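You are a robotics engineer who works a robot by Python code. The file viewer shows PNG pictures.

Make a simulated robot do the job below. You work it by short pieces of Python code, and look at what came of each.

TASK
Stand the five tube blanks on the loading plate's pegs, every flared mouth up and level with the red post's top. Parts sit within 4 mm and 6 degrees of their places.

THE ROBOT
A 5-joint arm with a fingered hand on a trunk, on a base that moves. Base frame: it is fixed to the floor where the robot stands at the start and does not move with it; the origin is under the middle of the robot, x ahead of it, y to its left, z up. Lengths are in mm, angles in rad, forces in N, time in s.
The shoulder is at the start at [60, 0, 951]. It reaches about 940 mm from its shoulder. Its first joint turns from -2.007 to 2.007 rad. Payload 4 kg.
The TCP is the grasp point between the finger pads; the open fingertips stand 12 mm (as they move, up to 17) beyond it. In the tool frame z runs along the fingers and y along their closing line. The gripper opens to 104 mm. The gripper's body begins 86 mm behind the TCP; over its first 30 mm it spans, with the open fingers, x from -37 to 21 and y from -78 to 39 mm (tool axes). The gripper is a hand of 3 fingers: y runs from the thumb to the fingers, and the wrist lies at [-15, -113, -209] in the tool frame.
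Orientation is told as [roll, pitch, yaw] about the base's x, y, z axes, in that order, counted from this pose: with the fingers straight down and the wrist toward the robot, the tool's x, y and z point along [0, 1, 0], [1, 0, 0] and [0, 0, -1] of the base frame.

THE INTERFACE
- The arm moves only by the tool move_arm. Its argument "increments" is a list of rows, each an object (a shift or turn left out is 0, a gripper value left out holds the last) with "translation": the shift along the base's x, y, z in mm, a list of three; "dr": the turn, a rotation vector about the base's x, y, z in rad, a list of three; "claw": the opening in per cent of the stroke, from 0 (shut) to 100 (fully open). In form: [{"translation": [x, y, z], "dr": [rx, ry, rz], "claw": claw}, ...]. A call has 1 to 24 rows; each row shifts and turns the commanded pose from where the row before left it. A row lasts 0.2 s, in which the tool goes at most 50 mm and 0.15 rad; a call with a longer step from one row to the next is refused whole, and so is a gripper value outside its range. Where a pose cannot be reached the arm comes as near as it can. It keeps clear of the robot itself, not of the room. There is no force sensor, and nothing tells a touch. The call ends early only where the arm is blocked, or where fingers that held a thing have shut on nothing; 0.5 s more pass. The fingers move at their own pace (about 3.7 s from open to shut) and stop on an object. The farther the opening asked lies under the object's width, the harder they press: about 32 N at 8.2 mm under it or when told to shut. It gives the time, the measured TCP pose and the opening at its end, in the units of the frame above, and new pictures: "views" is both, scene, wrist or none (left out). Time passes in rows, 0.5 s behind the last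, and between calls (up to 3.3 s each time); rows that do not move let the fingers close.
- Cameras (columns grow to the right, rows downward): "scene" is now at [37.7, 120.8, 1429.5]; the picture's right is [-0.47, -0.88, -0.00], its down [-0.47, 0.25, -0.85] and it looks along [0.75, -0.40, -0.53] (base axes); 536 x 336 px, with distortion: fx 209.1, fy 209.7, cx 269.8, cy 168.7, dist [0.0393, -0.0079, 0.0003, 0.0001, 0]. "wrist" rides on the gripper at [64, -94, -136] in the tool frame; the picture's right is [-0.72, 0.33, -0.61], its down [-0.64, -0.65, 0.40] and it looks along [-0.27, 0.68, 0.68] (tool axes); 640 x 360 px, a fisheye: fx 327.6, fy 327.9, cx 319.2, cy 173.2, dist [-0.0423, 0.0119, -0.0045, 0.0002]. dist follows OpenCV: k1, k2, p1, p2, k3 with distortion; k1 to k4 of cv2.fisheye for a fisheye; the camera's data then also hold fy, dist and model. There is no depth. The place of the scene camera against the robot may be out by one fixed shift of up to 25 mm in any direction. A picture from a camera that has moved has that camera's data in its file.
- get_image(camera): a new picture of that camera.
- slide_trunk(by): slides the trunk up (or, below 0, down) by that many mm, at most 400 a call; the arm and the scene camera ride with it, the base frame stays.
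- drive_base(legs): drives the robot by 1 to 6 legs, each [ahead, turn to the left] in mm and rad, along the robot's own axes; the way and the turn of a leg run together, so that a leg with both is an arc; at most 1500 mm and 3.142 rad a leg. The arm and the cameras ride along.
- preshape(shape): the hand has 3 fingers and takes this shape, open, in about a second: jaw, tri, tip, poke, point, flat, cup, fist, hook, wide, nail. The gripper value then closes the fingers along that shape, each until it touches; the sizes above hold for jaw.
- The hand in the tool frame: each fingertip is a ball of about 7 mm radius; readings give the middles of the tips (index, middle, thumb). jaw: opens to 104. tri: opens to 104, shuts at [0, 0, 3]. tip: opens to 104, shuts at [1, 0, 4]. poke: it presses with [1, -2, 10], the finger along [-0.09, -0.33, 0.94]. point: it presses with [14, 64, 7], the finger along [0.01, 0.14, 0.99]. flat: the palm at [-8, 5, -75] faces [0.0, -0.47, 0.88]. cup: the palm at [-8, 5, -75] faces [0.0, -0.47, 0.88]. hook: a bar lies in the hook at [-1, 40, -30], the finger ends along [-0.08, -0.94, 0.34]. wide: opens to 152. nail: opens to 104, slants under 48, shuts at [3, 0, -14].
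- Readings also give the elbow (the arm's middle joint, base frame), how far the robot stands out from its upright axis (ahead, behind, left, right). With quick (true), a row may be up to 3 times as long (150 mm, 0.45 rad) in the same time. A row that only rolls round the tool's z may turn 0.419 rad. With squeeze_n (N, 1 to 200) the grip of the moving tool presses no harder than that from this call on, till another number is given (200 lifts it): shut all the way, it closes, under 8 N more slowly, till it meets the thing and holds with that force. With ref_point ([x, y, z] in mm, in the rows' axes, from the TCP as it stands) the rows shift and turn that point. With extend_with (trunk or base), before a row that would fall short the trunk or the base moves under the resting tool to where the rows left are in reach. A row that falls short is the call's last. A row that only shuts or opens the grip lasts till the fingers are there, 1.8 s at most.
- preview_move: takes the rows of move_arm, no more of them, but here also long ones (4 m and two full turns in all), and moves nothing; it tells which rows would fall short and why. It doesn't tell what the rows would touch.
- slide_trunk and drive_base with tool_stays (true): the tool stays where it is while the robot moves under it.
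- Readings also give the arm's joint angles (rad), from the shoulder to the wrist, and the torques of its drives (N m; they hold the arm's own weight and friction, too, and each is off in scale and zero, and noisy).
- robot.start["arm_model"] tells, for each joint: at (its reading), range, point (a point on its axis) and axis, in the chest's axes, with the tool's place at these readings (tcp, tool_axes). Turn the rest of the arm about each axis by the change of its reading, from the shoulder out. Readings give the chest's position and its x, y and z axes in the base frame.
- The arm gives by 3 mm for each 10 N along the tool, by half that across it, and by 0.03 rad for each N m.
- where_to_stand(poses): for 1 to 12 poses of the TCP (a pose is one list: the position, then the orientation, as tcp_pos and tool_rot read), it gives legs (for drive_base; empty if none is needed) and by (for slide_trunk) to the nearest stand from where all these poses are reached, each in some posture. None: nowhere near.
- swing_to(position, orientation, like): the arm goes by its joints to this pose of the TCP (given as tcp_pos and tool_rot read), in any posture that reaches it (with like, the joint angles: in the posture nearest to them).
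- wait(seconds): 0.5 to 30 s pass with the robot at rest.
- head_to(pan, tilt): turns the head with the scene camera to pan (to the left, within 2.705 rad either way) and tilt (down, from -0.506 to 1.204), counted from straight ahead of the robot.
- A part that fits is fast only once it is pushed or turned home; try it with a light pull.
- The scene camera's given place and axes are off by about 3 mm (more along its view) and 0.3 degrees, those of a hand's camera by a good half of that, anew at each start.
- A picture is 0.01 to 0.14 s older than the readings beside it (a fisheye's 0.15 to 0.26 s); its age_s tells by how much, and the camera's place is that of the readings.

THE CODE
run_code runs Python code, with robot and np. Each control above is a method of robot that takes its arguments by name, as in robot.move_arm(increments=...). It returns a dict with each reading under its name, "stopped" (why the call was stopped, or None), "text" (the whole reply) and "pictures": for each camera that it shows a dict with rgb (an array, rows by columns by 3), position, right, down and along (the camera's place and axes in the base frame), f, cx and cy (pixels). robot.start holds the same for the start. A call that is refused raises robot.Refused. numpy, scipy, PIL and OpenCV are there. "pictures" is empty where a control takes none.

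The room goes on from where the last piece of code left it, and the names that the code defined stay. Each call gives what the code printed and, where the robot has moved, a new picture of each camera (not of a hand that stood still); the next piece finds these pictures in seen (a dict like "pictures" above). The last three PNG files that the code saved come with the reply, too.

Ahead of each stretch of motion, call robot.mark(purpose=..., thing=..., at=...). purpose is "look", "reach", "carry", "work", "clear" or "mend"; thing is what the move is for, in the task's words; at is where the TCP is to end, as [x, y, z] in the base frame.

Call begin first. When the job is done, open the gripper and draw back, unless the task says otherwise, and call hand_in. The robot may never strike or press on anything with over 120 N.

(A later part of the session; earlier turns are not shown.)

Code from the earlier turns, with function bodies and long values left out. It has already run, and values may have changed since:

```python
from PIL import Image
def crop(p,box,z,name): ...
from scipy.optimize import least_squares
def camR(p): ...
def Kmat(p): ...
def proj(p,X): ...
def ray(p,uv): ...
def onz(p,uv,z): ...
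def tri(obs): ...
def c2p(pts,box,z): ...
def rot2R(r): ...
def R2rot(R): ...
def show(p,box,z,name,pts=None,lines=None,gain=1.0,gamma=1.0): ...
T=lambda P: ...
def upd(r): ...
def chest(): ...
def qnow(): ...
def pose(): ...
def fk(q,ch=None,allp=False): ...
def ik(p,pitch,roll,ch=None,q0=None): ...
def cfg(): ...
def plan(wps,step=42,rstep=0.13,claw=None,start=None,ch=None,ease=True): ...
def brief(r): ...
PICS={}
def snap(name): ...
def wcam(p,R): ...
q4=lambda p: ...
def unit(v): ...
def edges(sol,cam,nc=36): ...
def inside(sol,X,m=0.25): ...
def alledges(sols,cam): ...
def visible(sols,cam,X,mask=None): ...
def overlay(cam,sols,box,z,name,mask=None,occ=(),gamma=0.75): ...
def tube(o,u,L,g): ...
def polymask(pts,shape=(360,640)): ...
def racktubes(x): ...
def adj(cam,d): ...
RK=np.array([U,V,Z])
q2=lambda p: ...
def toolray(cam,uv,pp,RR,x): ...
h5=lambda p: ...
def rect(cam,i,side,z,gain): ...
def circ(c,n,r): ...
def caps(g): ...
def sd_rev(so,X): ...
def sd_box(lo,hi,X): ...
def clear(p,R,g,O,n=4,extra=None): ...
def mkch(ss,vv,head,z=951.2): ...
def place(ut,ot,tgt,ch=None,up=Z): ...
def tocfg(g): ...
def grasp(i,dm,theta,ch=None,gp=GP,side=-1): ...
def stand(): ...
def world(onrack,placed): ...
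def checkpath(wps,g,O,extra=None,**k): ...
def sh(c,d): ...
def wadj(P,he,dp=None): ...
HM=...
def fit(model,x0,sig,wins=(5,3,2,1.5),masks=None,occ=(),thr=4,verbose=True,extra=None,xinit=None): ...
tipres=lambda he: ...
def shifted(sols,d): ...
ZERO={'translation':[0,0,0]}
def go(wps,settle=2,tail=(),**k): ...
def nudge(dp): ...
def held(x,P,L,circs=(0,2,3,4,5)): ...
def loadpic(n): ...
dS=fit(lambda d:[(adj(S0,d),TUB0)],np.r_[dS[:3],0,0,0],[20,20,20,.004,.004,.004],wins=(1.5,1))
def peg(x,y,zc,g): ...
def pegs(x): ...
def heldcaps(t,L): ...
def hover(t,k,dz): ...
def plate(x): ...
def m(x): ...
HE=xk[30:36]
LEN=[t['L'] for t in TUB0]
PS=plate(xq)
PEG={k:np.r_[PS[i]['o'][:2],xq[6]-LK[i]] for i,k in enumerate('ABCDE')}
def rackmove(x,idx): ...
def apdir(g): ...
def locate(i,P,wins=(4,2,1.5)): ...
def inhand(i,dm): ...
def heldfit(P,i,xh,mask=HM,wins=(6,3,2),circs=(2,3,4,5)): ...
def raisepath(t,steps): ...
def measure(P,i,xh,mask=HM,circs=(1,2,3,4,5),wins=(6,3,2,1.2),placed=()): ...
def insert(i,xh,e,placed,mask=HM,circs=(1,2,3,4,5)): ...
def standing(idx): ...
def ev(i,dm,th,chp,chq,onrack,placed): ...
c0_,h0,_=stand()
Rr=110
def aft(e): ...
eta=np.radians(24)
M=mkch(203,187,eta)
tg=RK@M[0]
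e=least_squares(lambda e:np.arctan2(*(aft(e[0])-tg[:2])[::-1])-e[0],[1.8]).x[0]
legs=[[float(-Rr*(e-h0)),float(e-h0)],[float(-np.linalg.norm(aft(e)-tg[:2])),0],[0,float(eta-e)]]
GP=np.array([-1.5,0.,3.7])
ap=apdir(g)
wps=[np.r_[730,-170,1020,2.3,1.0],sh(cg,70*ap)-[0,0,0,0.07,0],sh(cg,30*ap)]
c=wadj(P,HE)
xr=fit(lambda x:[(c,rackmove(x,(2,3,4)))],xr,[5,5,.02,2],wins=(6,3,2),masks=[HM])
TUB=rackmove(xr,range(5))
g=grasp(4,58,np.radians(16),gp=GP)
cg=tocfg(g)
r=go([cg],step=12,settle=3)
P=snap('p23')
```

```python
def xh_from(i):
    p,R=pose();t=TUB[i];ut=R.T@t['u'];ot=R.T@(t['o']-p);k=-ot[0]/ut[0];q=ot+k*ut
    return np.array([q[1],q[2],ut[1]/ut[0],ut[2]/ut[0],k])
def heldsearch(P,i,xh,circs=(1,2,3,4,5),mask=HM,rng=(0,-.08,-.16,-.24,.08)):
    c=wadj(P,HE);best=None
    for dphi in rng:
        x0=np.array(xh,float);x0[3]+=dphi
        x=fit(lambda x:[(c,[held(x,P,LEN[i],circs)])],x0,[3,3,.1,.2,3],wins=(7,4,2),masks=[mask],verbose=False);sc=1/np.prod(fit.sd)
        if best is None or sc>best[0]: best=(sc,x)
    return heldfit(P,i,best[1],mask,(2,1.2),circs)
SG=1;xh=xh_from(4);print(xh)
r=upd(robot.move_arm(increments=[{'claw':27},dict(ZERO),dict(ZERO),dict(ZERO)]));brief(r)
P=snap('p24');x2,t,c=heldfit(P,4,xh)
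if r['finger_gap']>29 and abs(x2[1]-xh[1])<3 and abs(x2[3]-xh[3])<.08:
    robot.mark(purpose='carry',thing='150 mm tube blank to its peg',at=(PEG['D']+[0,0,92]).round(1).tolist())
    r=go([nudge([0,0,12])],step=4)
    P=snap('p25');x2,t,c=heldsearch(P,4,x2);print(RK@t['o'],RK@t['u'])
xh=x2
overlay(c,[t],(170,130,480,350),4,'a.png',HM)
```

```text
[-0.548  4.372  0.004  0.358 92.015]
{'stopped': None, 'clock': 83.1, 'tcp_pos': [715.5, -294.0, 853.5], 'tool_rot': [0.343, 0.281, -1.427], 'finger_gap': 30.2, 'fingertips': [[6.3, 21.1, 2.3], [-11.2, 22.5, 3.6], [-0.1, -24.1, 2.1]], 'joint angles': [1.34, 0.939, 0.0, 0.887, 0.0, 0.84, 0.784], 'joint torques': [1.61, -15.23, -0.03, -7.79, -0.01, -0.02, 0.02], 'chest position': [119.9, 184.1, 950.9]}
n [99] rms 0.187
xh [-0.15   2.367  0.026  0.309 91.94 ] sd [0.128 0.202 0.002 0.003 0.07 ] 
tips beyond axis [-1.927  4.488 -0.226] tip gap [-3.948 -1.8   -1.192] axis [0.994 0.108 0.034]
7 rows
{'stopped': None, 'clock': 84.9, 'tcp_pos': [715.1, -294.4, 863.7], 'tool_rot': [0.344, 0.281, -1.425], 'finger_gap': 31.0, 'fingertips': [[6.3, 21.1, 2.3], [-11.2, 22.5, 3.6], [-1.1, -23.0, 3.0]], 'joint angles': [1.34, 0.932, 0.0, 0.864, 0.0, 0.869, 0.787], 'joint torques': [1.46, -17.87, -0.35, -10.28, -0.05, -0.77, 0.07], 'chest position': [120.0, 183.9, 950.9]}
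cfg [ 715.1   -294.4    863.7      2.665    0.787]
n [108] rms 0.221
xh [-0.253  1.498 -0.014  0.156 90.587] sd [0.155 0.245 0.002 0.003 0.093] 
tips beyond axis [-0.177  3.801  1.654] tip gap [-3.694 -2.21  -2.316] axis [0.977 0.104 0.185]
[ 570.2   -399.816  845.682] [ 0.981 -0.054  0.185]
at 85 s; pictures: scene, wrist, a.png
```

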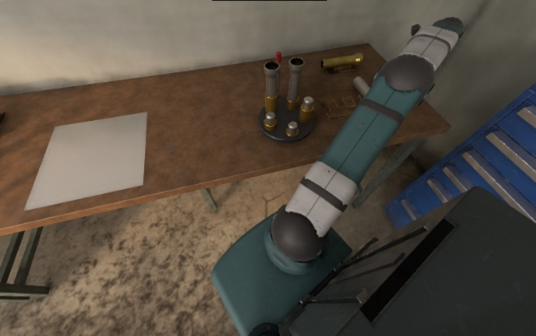

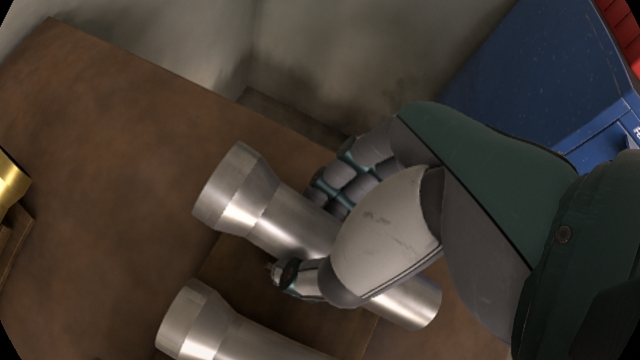

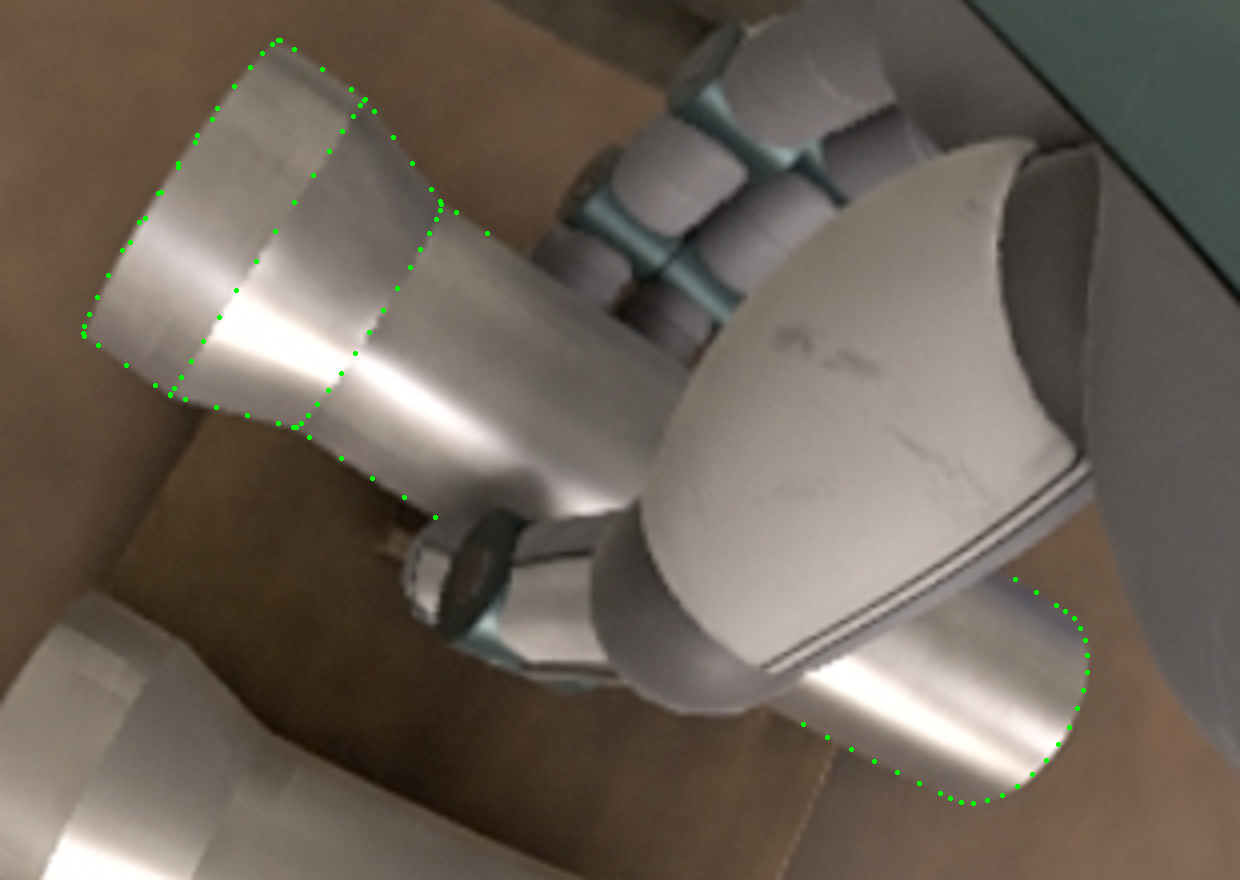

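```python
wr=raisepath(t,[(30,(3,0,2)),(50,(8,0,4)),(70,(14,0,6)),(86,(20,0,10))]);print(np.array(wr))
O=world([2,3],[0,1]);checkpath(wr,31,O);print();checkpath(wr,31,{k:O[k] for k in('T4','T3','cr5')},heldcaps(t,LEN[4]))
```

```text
[[ 701.343 -295.229  892.03     2.219    0.907]
 [ 680.993 -296.825  913.692    1.892    1.122]
 [ 656.504 -298.96   925.473    1.653    1.387]
 [ 636.838 -300.689  929.362    1.494    1.616]]
(9.0, 'cr5', 'middle', [714.0, -294.0, 866.0])
(20.9, 'rackbase', 'middle', [714.0, -294.0, 866.0])
(27.4, 'T4', 'thumb', [714.0, -294.0, 866.0])
(29.9, 'table', 'middle', [714.0, -294.0, 866.0])
(37.4, 'cr4', 'thumb', [714.0, -294.0, 866.0])

(1.3, 'cr5', 'held', [714.0, -294.0, 866.0])
(27.4, 'T4', 'thumb', [714.0, -294.0, 866.0])
(65.1, 'T3', 'wrist', [642.0, -300.0, 929.0])
at 85 s; pictures: none, as the robot has not moved
```

```python
r=go(wr,step=15,rstep=0.13)
P=snap('p26');xh,t,c=heldsearch(P,4,xh,rng=(0,.08,.16,-.08));print(RK@t['o'],RK@t['u'])
overlay(c,[t],(170,130,480,350),4,'a.png',HM)
```

```text
15 rows
{'stopped': None, 'clock': 88.4, 'tcp_pos': [636.5, -298.6, 928.1], 'tool_rot': [1.662, -0.016, -1.806], 'finger_gap': 30.8, 'fingertips': [[5.7, 22.2, 3.6], [-11.2, 22.5, 3.6], [0.4, -24.0, 3.2]], 'joint angles': [1.426, 0.716, 0.0, 1.909, 0.0, -1.134, 1.614], 'joint torques': [1.53, -14.3, -0.08, -8.02, -0.03, -1.54, 0.07], 'chest position': [120.0, 183.9, 950.9]}
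cfg [ 636.5   -298.6    928.1      1.491    1.614]
n [114] rms 0.235
xh [ 1.311  3.186  0.007  0.097 92.034] sd [0.146 0.213 0.002 0.002 0.081] 
tips beyond axis [-0.137  1.491 -0.025] tip gap [-4.284 -3.813  0.181] axis [0.007 0.007 1.   ]
[ 581.978 -399.888  836.382] [0.008 0.006 1.   ]
at 88 s; pictures: scene, wrist, a.png
```

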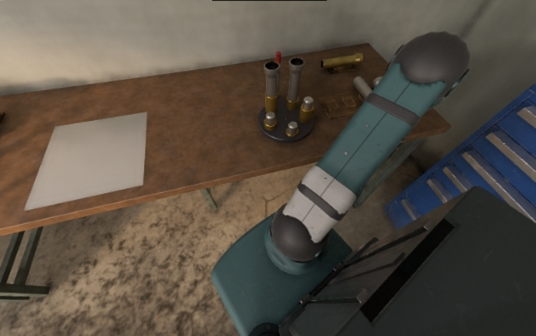

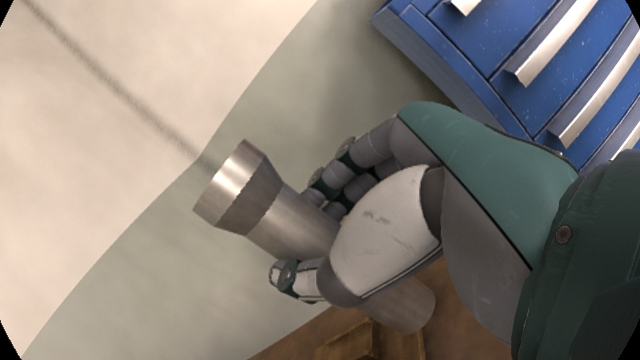

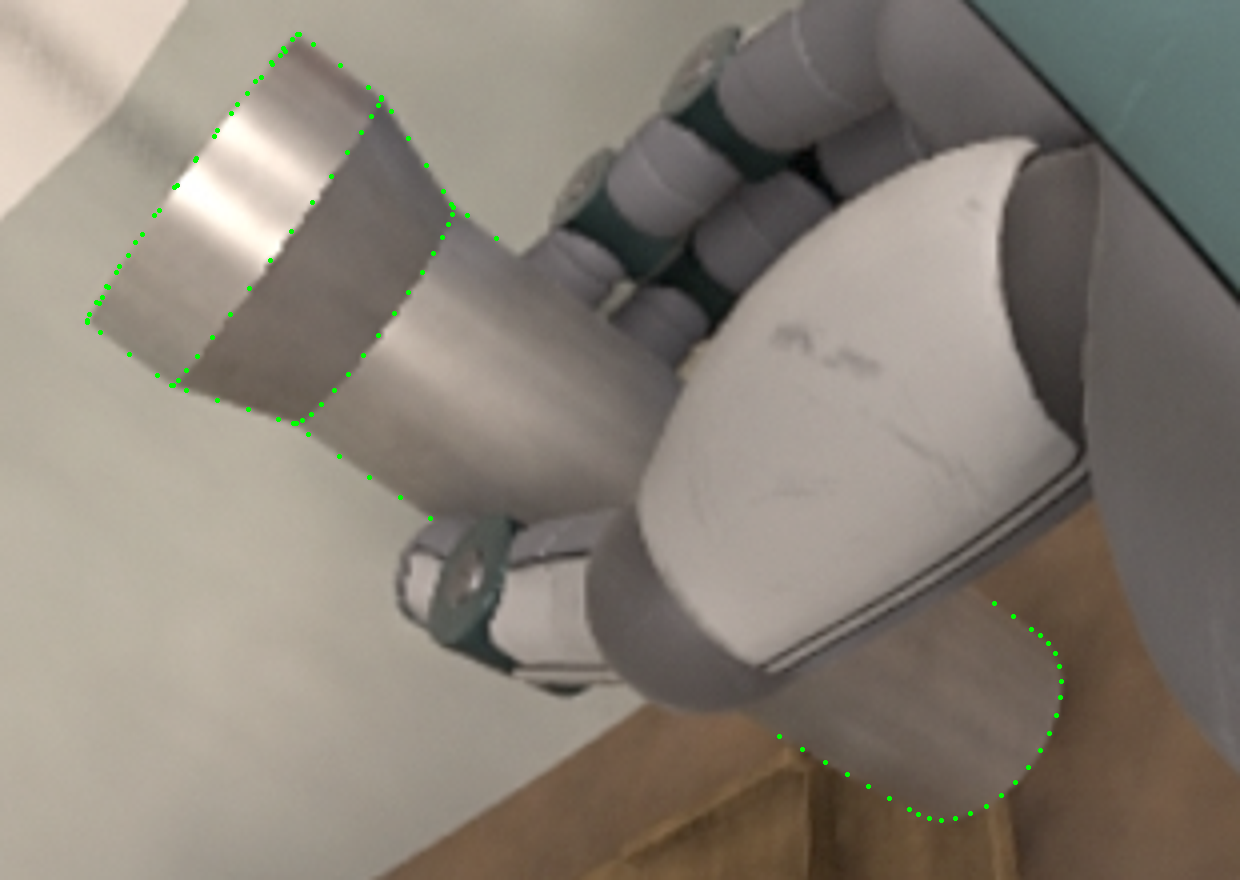

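```python
def moved(dist):
    cp,cR=chest();return (cp+cR[:,0]*dist,cR)
def up_at(t,ss,vv,z,ch=None): return tocfg(place(t['ut'],t['ot'],np.array([ss,vv,z],float)@RK,ch))
F=moved(-205)
for dz in(0,45,80): print(place(t['ut'],t['ot'],PEG['D']+[0,0,dz],F)['q'])
w_a=[up_at(t,592,-388,895),up_at(t,625,-300,925),up_at(t,700,-90,935)]
checkpath(w_a,31,O);print();checkpath(w_a,31,{k:O[k] for k in('T4','T3','cr5','C','T1@')},heldcaps(t,LEN[4]))
```

```text
[ 0.399  0.495  2.287 -1.294  1.623]
[ 0.399  0.365  2.294 -1.17   1.623]
[ 0.399  0.271  2.286 -1.068  1.623]
(47.6, 'table', 'wrist', [637.0, -298.0, 936.0])
(57.7, 'T1@', 'thumb', [702.0, 24.0, 1027.0])
(59.8, 'C', 'wrist', [702.0, 24.0, 1027.0])
(64.7, 'T4', 'thumb', [637.0, -298.0, 936.0])
(66.7, 'T3', 'wrist', [637.0, -298.0, 936.0])

(25.0, 'cr5', 'held', [637.0, -298.0, 936.0])
(32.7, 'T4', 'held', [637.0, -298.0, 936.0])
(50.4, 'T3', 'held', [668.0, -164.0, 1019.0])
(57.7, 'T1@', 'thumb', [702.0, 24.0, 1027.0])
(59.8, 'C', 'wrist', [702.0, 24.0, 1027.0])
at 88 s; pictures: none, as the robot has not moved
```

```python
robot.mark(purpose='carry',thing='150 mm tube blank to its peg',at=place(t['ut'],t['ot'],PEG['D'],F)['p'].round(1).tolist())
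r=go(w_a,step=36,settle=0)
if r['finger_gap']>29:
    r=upd(robot.drive_base(legs=[[-205,0]]));brief(r);print(stand())
P=snap('p27');xh,t,c=heldsearch(P,4,xh,rng=(0,));print(RK@t['o'],RK@t['u'])
ch_=tocfg(hover(t,'D',33+14));ds,dv,_=RK@PEG['D']
wps=[up_at(t,562,0,935),up_at(t,ds-8,dv-25,922),ch_]
checkpath(wps,31,O);print();checkpath(wps,31,{k:O[k] for k in('E','D','C','T1@','T2@')},heldcaps(t,LEN[4]))
```

```text
trouble [ 584.649   48.725 1028.975    1.515    1.609] [ 1.003 -0.09   2.729 -1.124  1.609]
IK trouble [ 582.246   49.986 1028.982    1.516    1.609] [ 1.003 -0.099  2.737 -1.123  1.609]
IK trouble [ 579.917   51.268 1028.989    1.517    1.608] [ 1.003 -0.107  2.745 -1.121  1.608]
IK trouble [ 577.663   52.57  1028.995    1.517    1.608] [ 1.002 -0.115  2.753 -1.12   1.608]
IK trouble [ 575.485   53.891 1029.       1.518    1.608] [ 1.002 -0.124  2.76  -1.118  1.608]
IK trouble [ 573.383   55.23  1029.005    1.518    1.607] [ 1.001 -0.132  2.767 -1.117  1.607]
IK trouble [ 571.36    56.586 1029.01     1.519    1.607] [ 1.    -0.14   2.774 -1.115  1.607]
IK trouble [ 569.417   57.96  1029.014    1.519    1.607] [ 1.    -0.147  2.78  -1.114  1.607]
IK trouble [ 567.555   59.349 1029.018    1.52     1.606] [ 0.999 -0.155  2.787 -1.112  1.606]
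IK trouble [ 565.774   60.754 1029.021    1.52     1.606] [ 0.997 -0.162  2.793 -1.11   1.606]
IK trouble [ 564.077   62.174 1029.024    1.521    1.606] [ 0.996 -0.17   2.799 -1.109  1.606]
IK trouble [ 562.464   63.607 1029.027    1.521    1.605] [ 0.995 -0.177  2.805 -1.107  1.605]
IK trouble [ 560.937   65.054 1029.03     1.522    1.605] [ 0.993 -0.184  2.811 -1.105  1.605]
IK trouble [ 559.497   66.513 1029.032    1.522    1.605] [ 0.992 -0.19   2.816 -1.104  1.605]
IK trouble [ 558.144   67.985 1029.034    1.522    1.605] [ 0.99  -0.197  2.821 -1.102  1.605]
IK trouble [ 556.881   69.467 1029.035    1.523    1.605] [ 0.988 -0.203  2.826 -1.1    1.605]
IK trouble [ 555.709   70.96  1029.037    1.523    1.604] [ 0.986 -0.209  2.831 -1.098  1.604]
IK trouble [ 554.628   72.463 1029.038    1.523    1.604] [ 0.984 -0.215  2.835 -1.097  1.604]
IK trouble [ 553.64    73.975 1029.039    1.524    1.604] [ 0.981 -0.22   2.839 -1.095  1.604]
IK trouble [ 552.747   75.495 1029.039    1.524    1.604] [ 0.979 -0.225  2.843 -1.094  1.604]
IK trouble [ 551.948   77.023 1029.04     1.524    1.604] [ 0.976 -0.23   2.847 -1.092  1.604]
IK trouble [ 551.247   78.558 1029.041    1.524    1.604] [ 0.974 -0.234  2.85  -1.091  1.604]
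IK trouble [ 550.643   80.099 1029.041    1.524    1.603] [ 0.971 -0.239  2.853 -1.09   1.603]
IK trouble [ 550.138   81.645 1029.041    1.525    1.603] [ 0.968 -0.242  2.856 -1.089  1.603]
IK trouble [ 549.733   83.196 1029.041    1.525    1.603] [ 0.965 -0.246  2.858 -1.088  1.603]
IK trouble [ 549.43    84.752 1029.041    1.525    1.603] [ 0.961 -0.249  2.861 -1.087  1.603]
IK trouble [ 549.229   86.31  1029.041    1.525    1.603] [ 0.958 -0.251  2.863 -1.086  1.603]
IK trouble [ 549.132   87.872 1029.041    1.525    1.603] [ 0.955 -0.254  2.864 -1.086  1.603]
IK trouble [ 549.129   89.455 1029.039    1.525    1.603] [ 0.951 -0.255  2.866 -1.085  1.603]
IK trouble [ 549.172   91.142 1029.021    1.525    1.603] [ 0.947 -0.257  2.867 -1.085  1.603]
IK trouble [ 549.253   92.939 1028.988    1.525    1.603] [ 0.943 -0.259  2.868 -1.085  1.603]
IK trouble [ 549.37    94.842 1028.938    1.525    1.603] [ 0.938 -0.26   2.87  -1.085  1.603]
IK trouble [ 549.523   96.846 1028.872    1.525    1.603] [ 0.933 -0.262  2.871 -1.085  1.603]
IK trouble [ 549.709   98.946 1028.791    1.525    1.603] [ 0.928 -0.263  2.873 -1.085  1.603]
IK trouble [ 549.927  101.138 1028.694    1.525    1.603] [ 0.923 -0.264  2.874 -1.085  1.603]
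IK trouble [ 550.176  103.416 1028.581    1.525    1.603] [ 0.917 -0.265  2.875 -1.085  1.603]
IK trouble [ 550.454  105.776 1028.453    1.525    1.603] [ 0.911 -0.266  2.876 -1.086  1.603]
IK trouble [ 550.759  108.214 1028.309    1.525    1.603] [ 0.905 -0.267  2.878 -1.086  1.603]
IK trouble [ 551.091  110.724 1028.15     1.525    1.603] [ 0.899 -0.267  2.879 -1.087  1.603]
IK trouble [ 551.447  113.302 1027.976    1.525    1.603] [ 0.893 -0.268  2.88  -1.087  1.603]
IK trouble [ 551.826  115.943 1027.787    1.525    1.603] [ 0.886 -0.268  2.881 -1.088  1.603]
IK trouble [ 552.226  118.642 1027.583    1.525    1.603] [ 0.879 -0.268  2.882 -1.089  1.603]
IK trouble [ 552.647  121.395 1027.364    1.525    1.603] [ 0.872 -0.268  2.883 -1.09   1.603]
IK trouble [ 553.086  124.198 1027.13     1.525    1.603] [ 0.865 -0.267  2.884 -1.091  1.603]
IK trouble [ 553.542  127.044 1026.882    1.525    1.603] [ 0.858 -0.267  2.884 -1.093  1.603]
IK trouble [ 554.013  129.93  1026.619    1.525    1.603] [ 0.85  -0.266  2.885 -1.094  1.603]
IK trouble [ 554.498  132.851 1026.342    1.525    1.603] [ 0.843 -0.265  2.886 -1.096  1.603]
IK trouble [ 554.996  135.802 1026.05     1.525    1.603] [ 0.835 -0.264  2.886 -1.097  1.603]
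IK trouble [ 555.505  138.778 1025.744    1.525    1.603] [ 0.827 -0.263  2.887 -1.099  1.603]
IK trouble [ 556.023  141.775 1025.424    1.525    1.603] [ 0.82  -0.261  2.887 -1.101  1.603]
IK trouble [ 556.549  144.788 1025.09     1.525    1.603] [ 0.812 -0.26   2.888 -1.103  1.603]
IK trouble [ 557.082  147.813 1024.742    1.525    1.603] [ 0.804 -0.258  2.888 -1.105  1.603]
IK trouble [ 557.619  150.844 1024.38     1.525    1.603] [ 0.796 -0.256  2.888 -1.107  1.603]
IK trouble [ 558.16   153.876 1024.005    1.525    1.603] [ 0.788 -0.254  2.889 -1.11   1.603]
IK trouble [ 558.703  156.906 1023.616    1.525    1.603] [ 0.78  -0.251  2.889 -1.112  1.603]
IK trouble [ 559.245  159.928 1023.213    1.525    1.603] [ 0.773 -0.249  2.889 -1.115  1.603]
IK trouble [ 559.787  162.938 1022.797    1.525    1.603] [ 0.765 -0.246  2.889 -1.118  1.603]
IK trouble [ 560.326  165.931 1022.368    1.525    1.603] [ 0.757 -0.243  2.889 -1.12   1.603]
IK trouble [ 560.861  168.903 1021.926    1.525    1.603] [ 0.749 -0.24   2.888 -1.123  1.603]
IK trouble [ 561.391  171.847 1021.471    1.525    1.603] [ 0.742 -0.237  2.888 -1.126  1.603]
IK trouble [ 561.913  174.761 1021.002    1.525    1.603] [ 0.734 -0.234  2.888 -1.129  1.603]
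IK trouble [ 562.426  177.639 1020.521    1.525    1.603] [ 0.727 -0.231  2.888 -1.132  1.603]
IK trouble [ 562.929  180.476 1020.027    1.525    1.603] [ 0.719 -0.227  2.887 -1.136  1.603]
IK trouble [ 563.421  183.268 1019.521    1.525    1.603] [ 0.712 -0.223  2.887 -1.139  1.603]
IK trouble [ 563.899  186.009 1019.001    1.525    1.603] [ 0.705 -0.22   2.887 -1.142  1.603]
IK trouble [ 564.362  188.697 1018.47     1.525    1.603] [ 0.698 -0.216  2.886 -1.146  1.603]
IK trouble [ 564.809  191.324 1017.926    1.525    1.603] [ 0.691 -0.212  2.886 -1.149  1.603]
IK trouble [ 565.239  193.888 1017.37     1.525    1.603] [ 0.685 -0.208  2.886 -1.153  1.603]
IK trouble [ 565.649  196.382 1016.802    1.525    1.603] [ 0.678 -0.204  2.885 -1.156  1.603]
IK trouble [ 566.038  198.803 1016.222    1.525    1.603] [ 0.672 -0.2    2.885 -1.16   1.603]
IK trouble [ 566.41   201.156 1015.568    1.525    1.603] [ 0.666 -0.195  2.884 -1.164  1.603]
IK trouble [ 566.775  203.469 1014.67     1.525    1.603] [ 0.66  -0.189  2.884 -1.17   1.603]
IK trouble [ 567.137  205.748 1013.545    1.525    1.603] [ 0.654 -0.182  2.884 -1.177  1.603]
IK trouble [ 567.494  207.995 1012.223    1.525    1.603] [ 0.648 -0.174  2.884 -1.185  1.603]
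IK trouble [ 567.848  210.214 1010.733    1.525    1.603] [ 0.643 -0.164  2.884 -1.195  1.603]
IK trouble [ 568.199  212.406 1009.106    1.525    1.603] [ 0.637 -0.154  2.884 -1.205  1.603]
IK trouble [ 568.546  214.576 1007.37     1.525    1.603] [ 0.632 -0.143  2.884 -1.216  1.603]
IK trouble [ 568.891  216.725 1005.556    1.525    1.603] [ 0.626 -0.132  2.884 -1.227  1.603]
IK trouble [ 569.235  218.857 1003.694    1.525    1.603] [ 0.621 -0.12   2.884 -1.238  1.603]
IK trouble [ 569.576  220.974 1001.812    1.525    1.603] [ 0.615 -0.109  2.883 -1.25   1.603]
IK trouble [569.916 223.079 999.941   1.525   1.603] [ 0.61  -0.097  2.883 -1.261  1.603]
IK trouble [570.255 225.176 998.111   1.525   1.603] [ 0.605 -0.085  2.883 -1.273  1.603]
(4.0, 'D', 'held', [570.0, 225.0, 998.0])
(15.4, 'C', 'held', [551.0, 108.0, 1028.0])
(37.2, 'T2@', 'middle', [570.0, 225.0, 998.0])
(46.2, 'E', 'held', [560.0, 162.0, 1023.0])
(58.5, 'T1@', 'thumb', [678.0, 24.0, 1028.0])
at 91 s; pictures: scene, wrist
```

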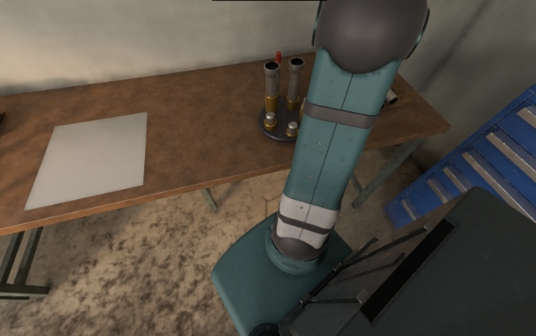

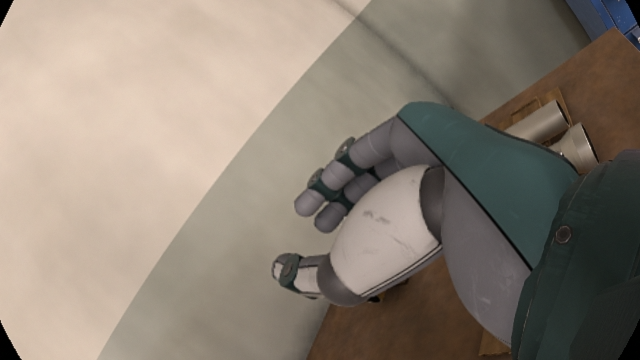

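```python
print(r['text']);print(stand())
c=wadj(P,HE)
show(c,(440,20,640,220),5,'a.png',gamma=0.7)
show(c,(290,220,540,360),5,'b.png',gamma=0.6)
show(P['s'],(330,20,536,260),5,'c.png',gamma=0.7)
print(onz(c,[(373,299),(520,135),(560,118),(580,150)],850)@RK.T)
```

```text
clock: 91.4
tcp_pos: [701.4, 23.0, 1028.3]
tool_rot: [1.671, -0.005, -1.333]
finger_gap: 28.5
shape: jaw
fingertips: [[6.4, 21.4, 3.4], [-10.2, 21.3, 4.1], [0.2, -22.1, 3.4]]
joint angles: [0.949, 0.223, 0.0, 2.363, 0.0, -1.1, 1.627]
joint torques: [1.01, -7.69, -0.27, -7.39, -0.06, -0.98, -0.05]
elbow: [275.6, 170.0, 1273.3]
joints allow a turn about the tool's z of: [0.175, -0.175]
trunk travel left (down, up): [-464.0, 526.0]
robot x, y, heading: [119.5, 179.7, 0.544]
stands out: [437.0, 286.0, 326.0, 487.0]
chest position: [119.9, 184.1, 950.9]
chest axes: [[0.8564, 0.5162, 0.0], [-0.5162, 0.8564, 0.0], [0.0, 0.0, 1.0]]
head pan, tilt: [-0.648, 1.0]
(array([147.894, 162.469, 950.9  ]), np.float64(0.38124330294782804), array([203.583, 184.792, 950.9  ]))
[[ 873.534 -167.252  850.   ]
 [ 658.009 -339.888  850.   ]
 [ 598.536 -326.595  850.   ]
 [ 587.429 -262.558  850.   ]]
at 91 s; pictures: a.png, b.png, c.png
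```

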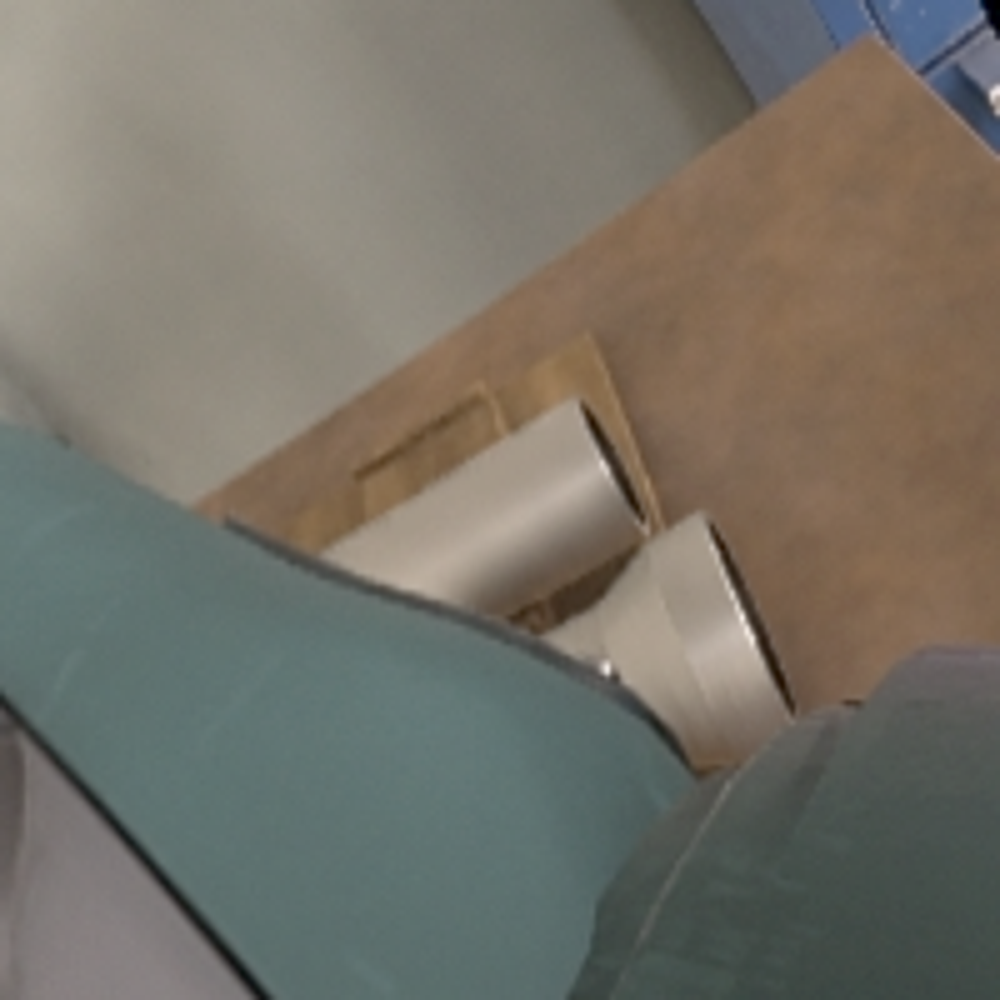

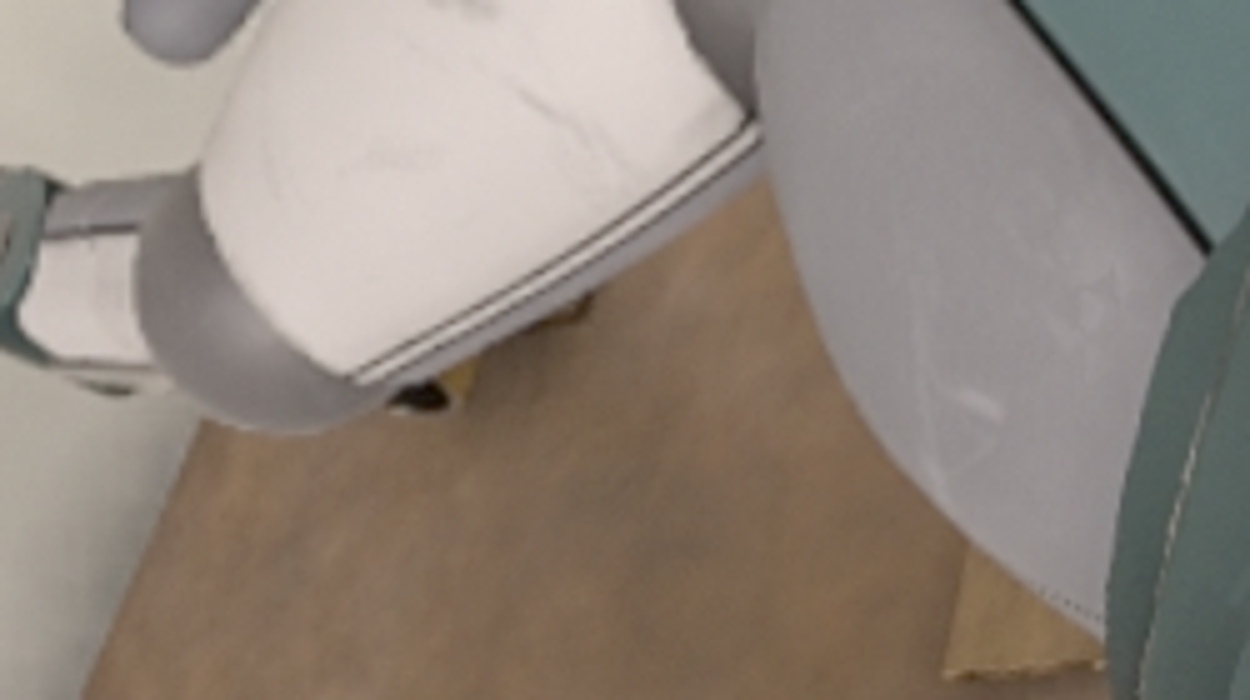

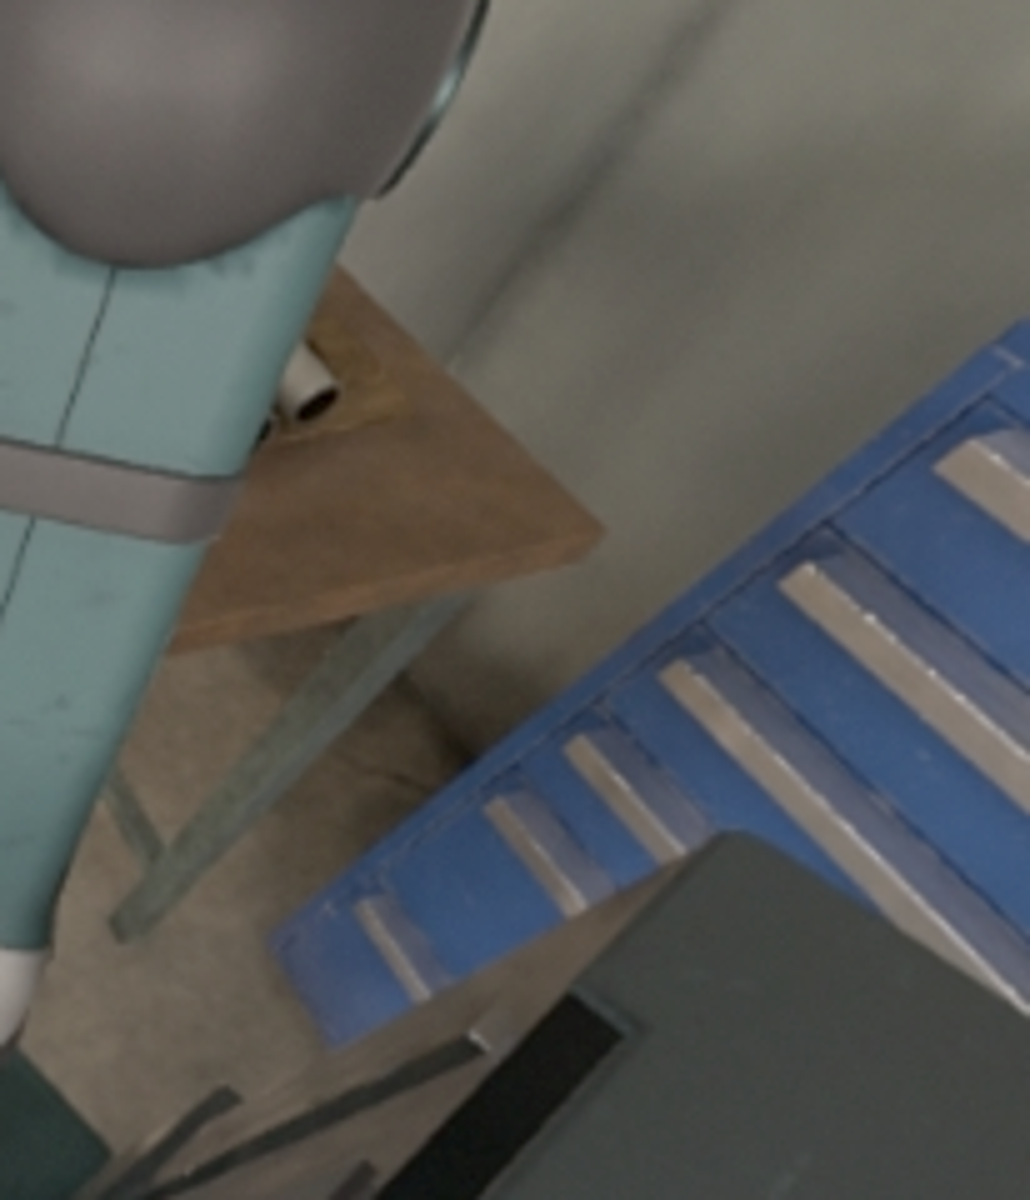

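```python
_plan=plan
def plan(*a,**k):
    import io,contextlib
    b=io.StringIO()
    with contextlib.redirect_stdout(b): out=_plan(*a,**k)
    L=b.getvalue().splitlines()
    if L: print(len(L),'x',L[len(L)//2])
    plan.bad=len(L);return out
wps=[np.r_[610,-260,1030,2.55,0.45]]
plan(wps);assert not plan.bad
robot.mark(purpose='mend',thing='dropped 150 mm tube blank (finding it)',at=wps[0][:3].tolist())
r=go(wps,claw=45,settle=3)
P28=snap('p28')
```

```text
16 rows
{'stopped': None, 'clock': 94.6, 'tcp_pos': [611.6, -261.1, 1031.2], 'tool_rot': [0.248, 0.106, -1.227], 'finger_gap': 46.4, 'fingertips': [[5.3, 30.1, 4.2], [-11.9, 30.0, 4.4], [0.0, -31.0, 3.1]], 'joint angles': [1.408, 0.449, 0.0, 1.229, 0.0, 0.88, 0.456], 'joint torques': [1.38, -12.81, 0.04, -9.27, -0.06, -0.71, 0.13], 'chest position': [119.9, 184.0, 950.9]}
cfg [ 611.6   -261.1   1031.2      2.558    0.456]
at 95 s; pictures: scene, wrist
```

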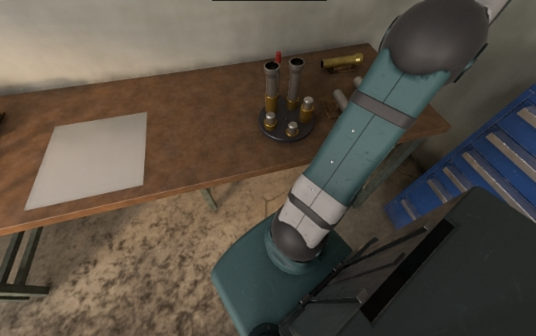

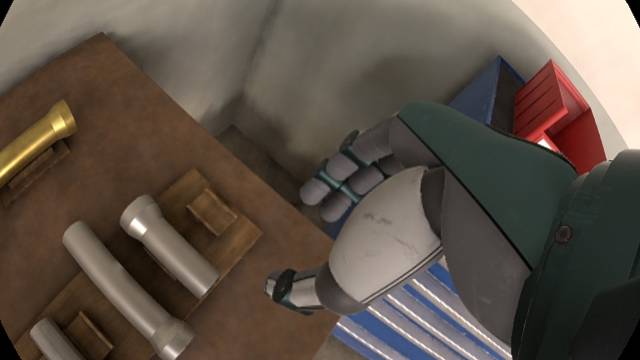

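```python
c=wadj(P28,HE);sc=adj(P28['s'],dS[:3])
d_=fit(lambda d:[(adj(sc,d),PS+standing([0,1]))],np.zeros(6),[8,8,8,.005,.005,.005],wins=(3,1.5,1));print(d_);sc=adj(sc,d_)
xr=fit(lambda x:[(c,rackmove(x,(2,3)))],xr,[5,5,.02,2],wins=(6,3,2),masks=[HM]);print('rack',xr)
print(onz(c,[(42,328),(72,356)],842)@RK.T,onz(sc,[(337,92),(345,107)],842)@RK.T)
show(c,(0,170,280,360),5,'a.png',gamma=0.7)
show(sc,(300,50,390,135),11,'b.png',gamma=0.7)
```

```text
n [601] rms 0.267
[-3.023 -0.602 -2.674 -0.003 -0.006 -0.004]
n [268] rms 0.299
rack [-0.567 10.592 -0.012 -0.69 ]
[[ 692.544 -159.797  842.   ]
 [ 649.191 -166.395  842.   ]] [[ 702.041 -166.909  842.   ]
 [ 614.929 -158.152  842.   ]]
at 95 s; pictures: a.png, b.png
```

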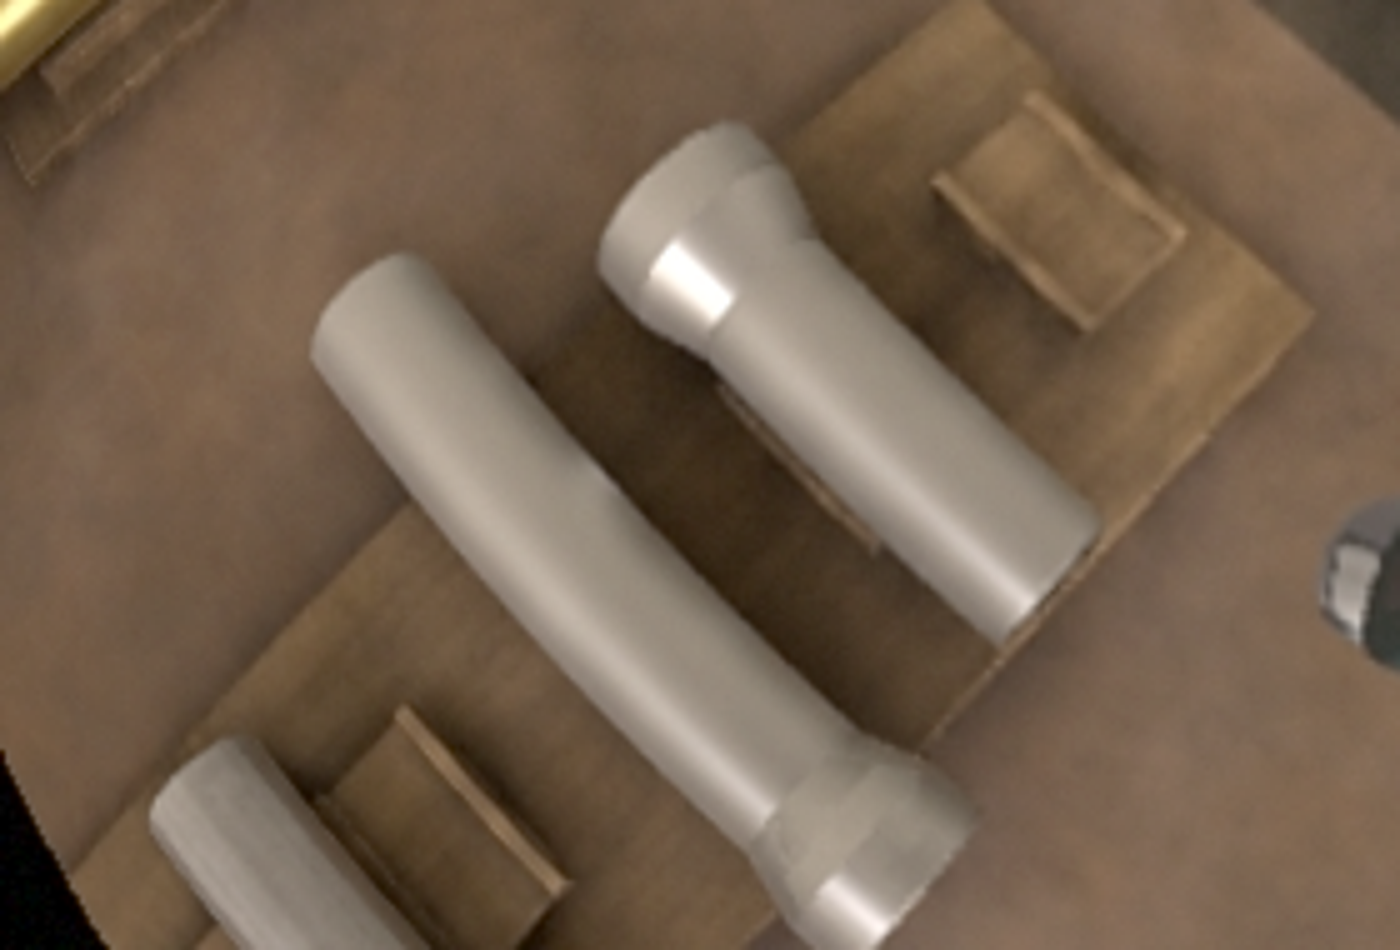

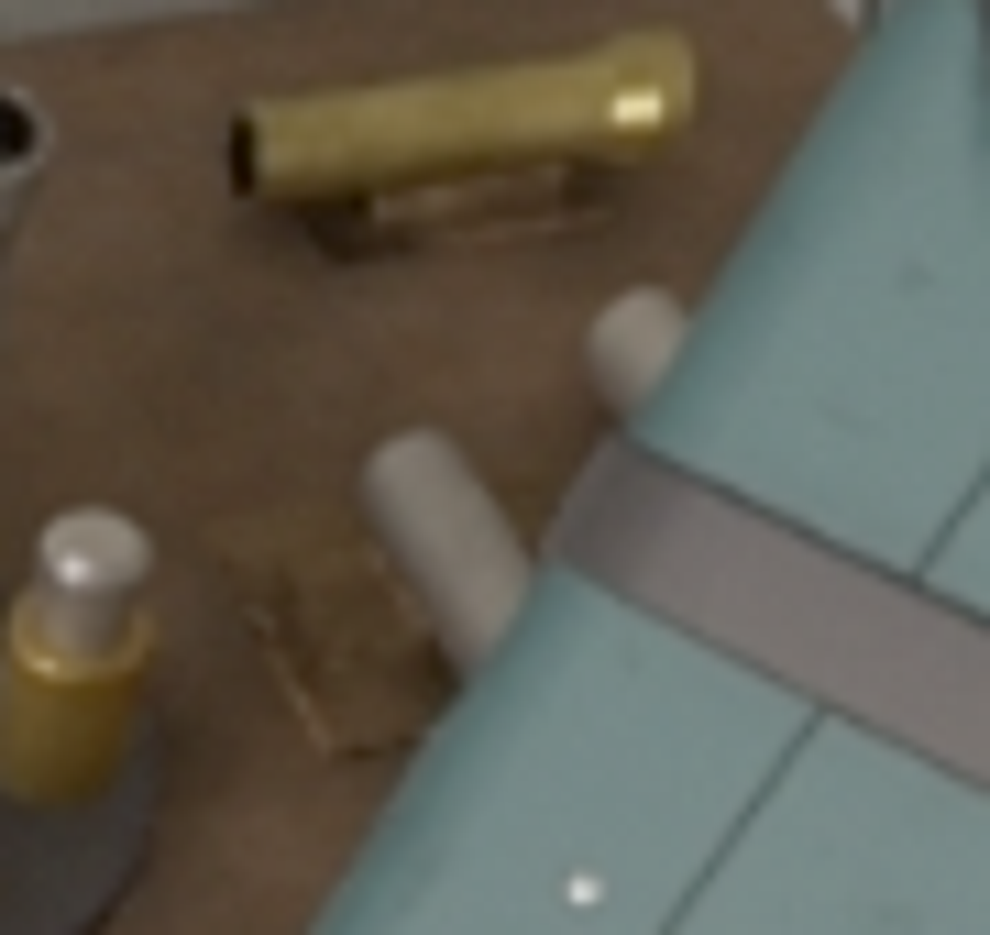

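```python
P27=PICS['p27'];c=wadj(P27,HE);p,R=P27['pose'];tp=np.array(P27['tips'])@R.T+p
show(c,(255,140,395,310),7,'a.png',lines=[circ(x,unit(x-c['position']),rr_) for x in tp for rr_ in(7,)],pts=tp,gamma=0.7)
ims=[Image.fromarray(PICS[k]['w']['rgb']).crop((240,150,380,310)).resize((560,640),Image.BICUBIC) for k in('p24','p25','p26','p15','p16','p19')]
W=Image.new('RGB',(1680,1280))
for i,im in enumerate(ims): W.paste(im,(i%3*560,i//3*640))
W.point(lambda v:255*(v/255)**0.7).save('b.png')
```

```text
at 95 s; pictures: a.png, b.png
```

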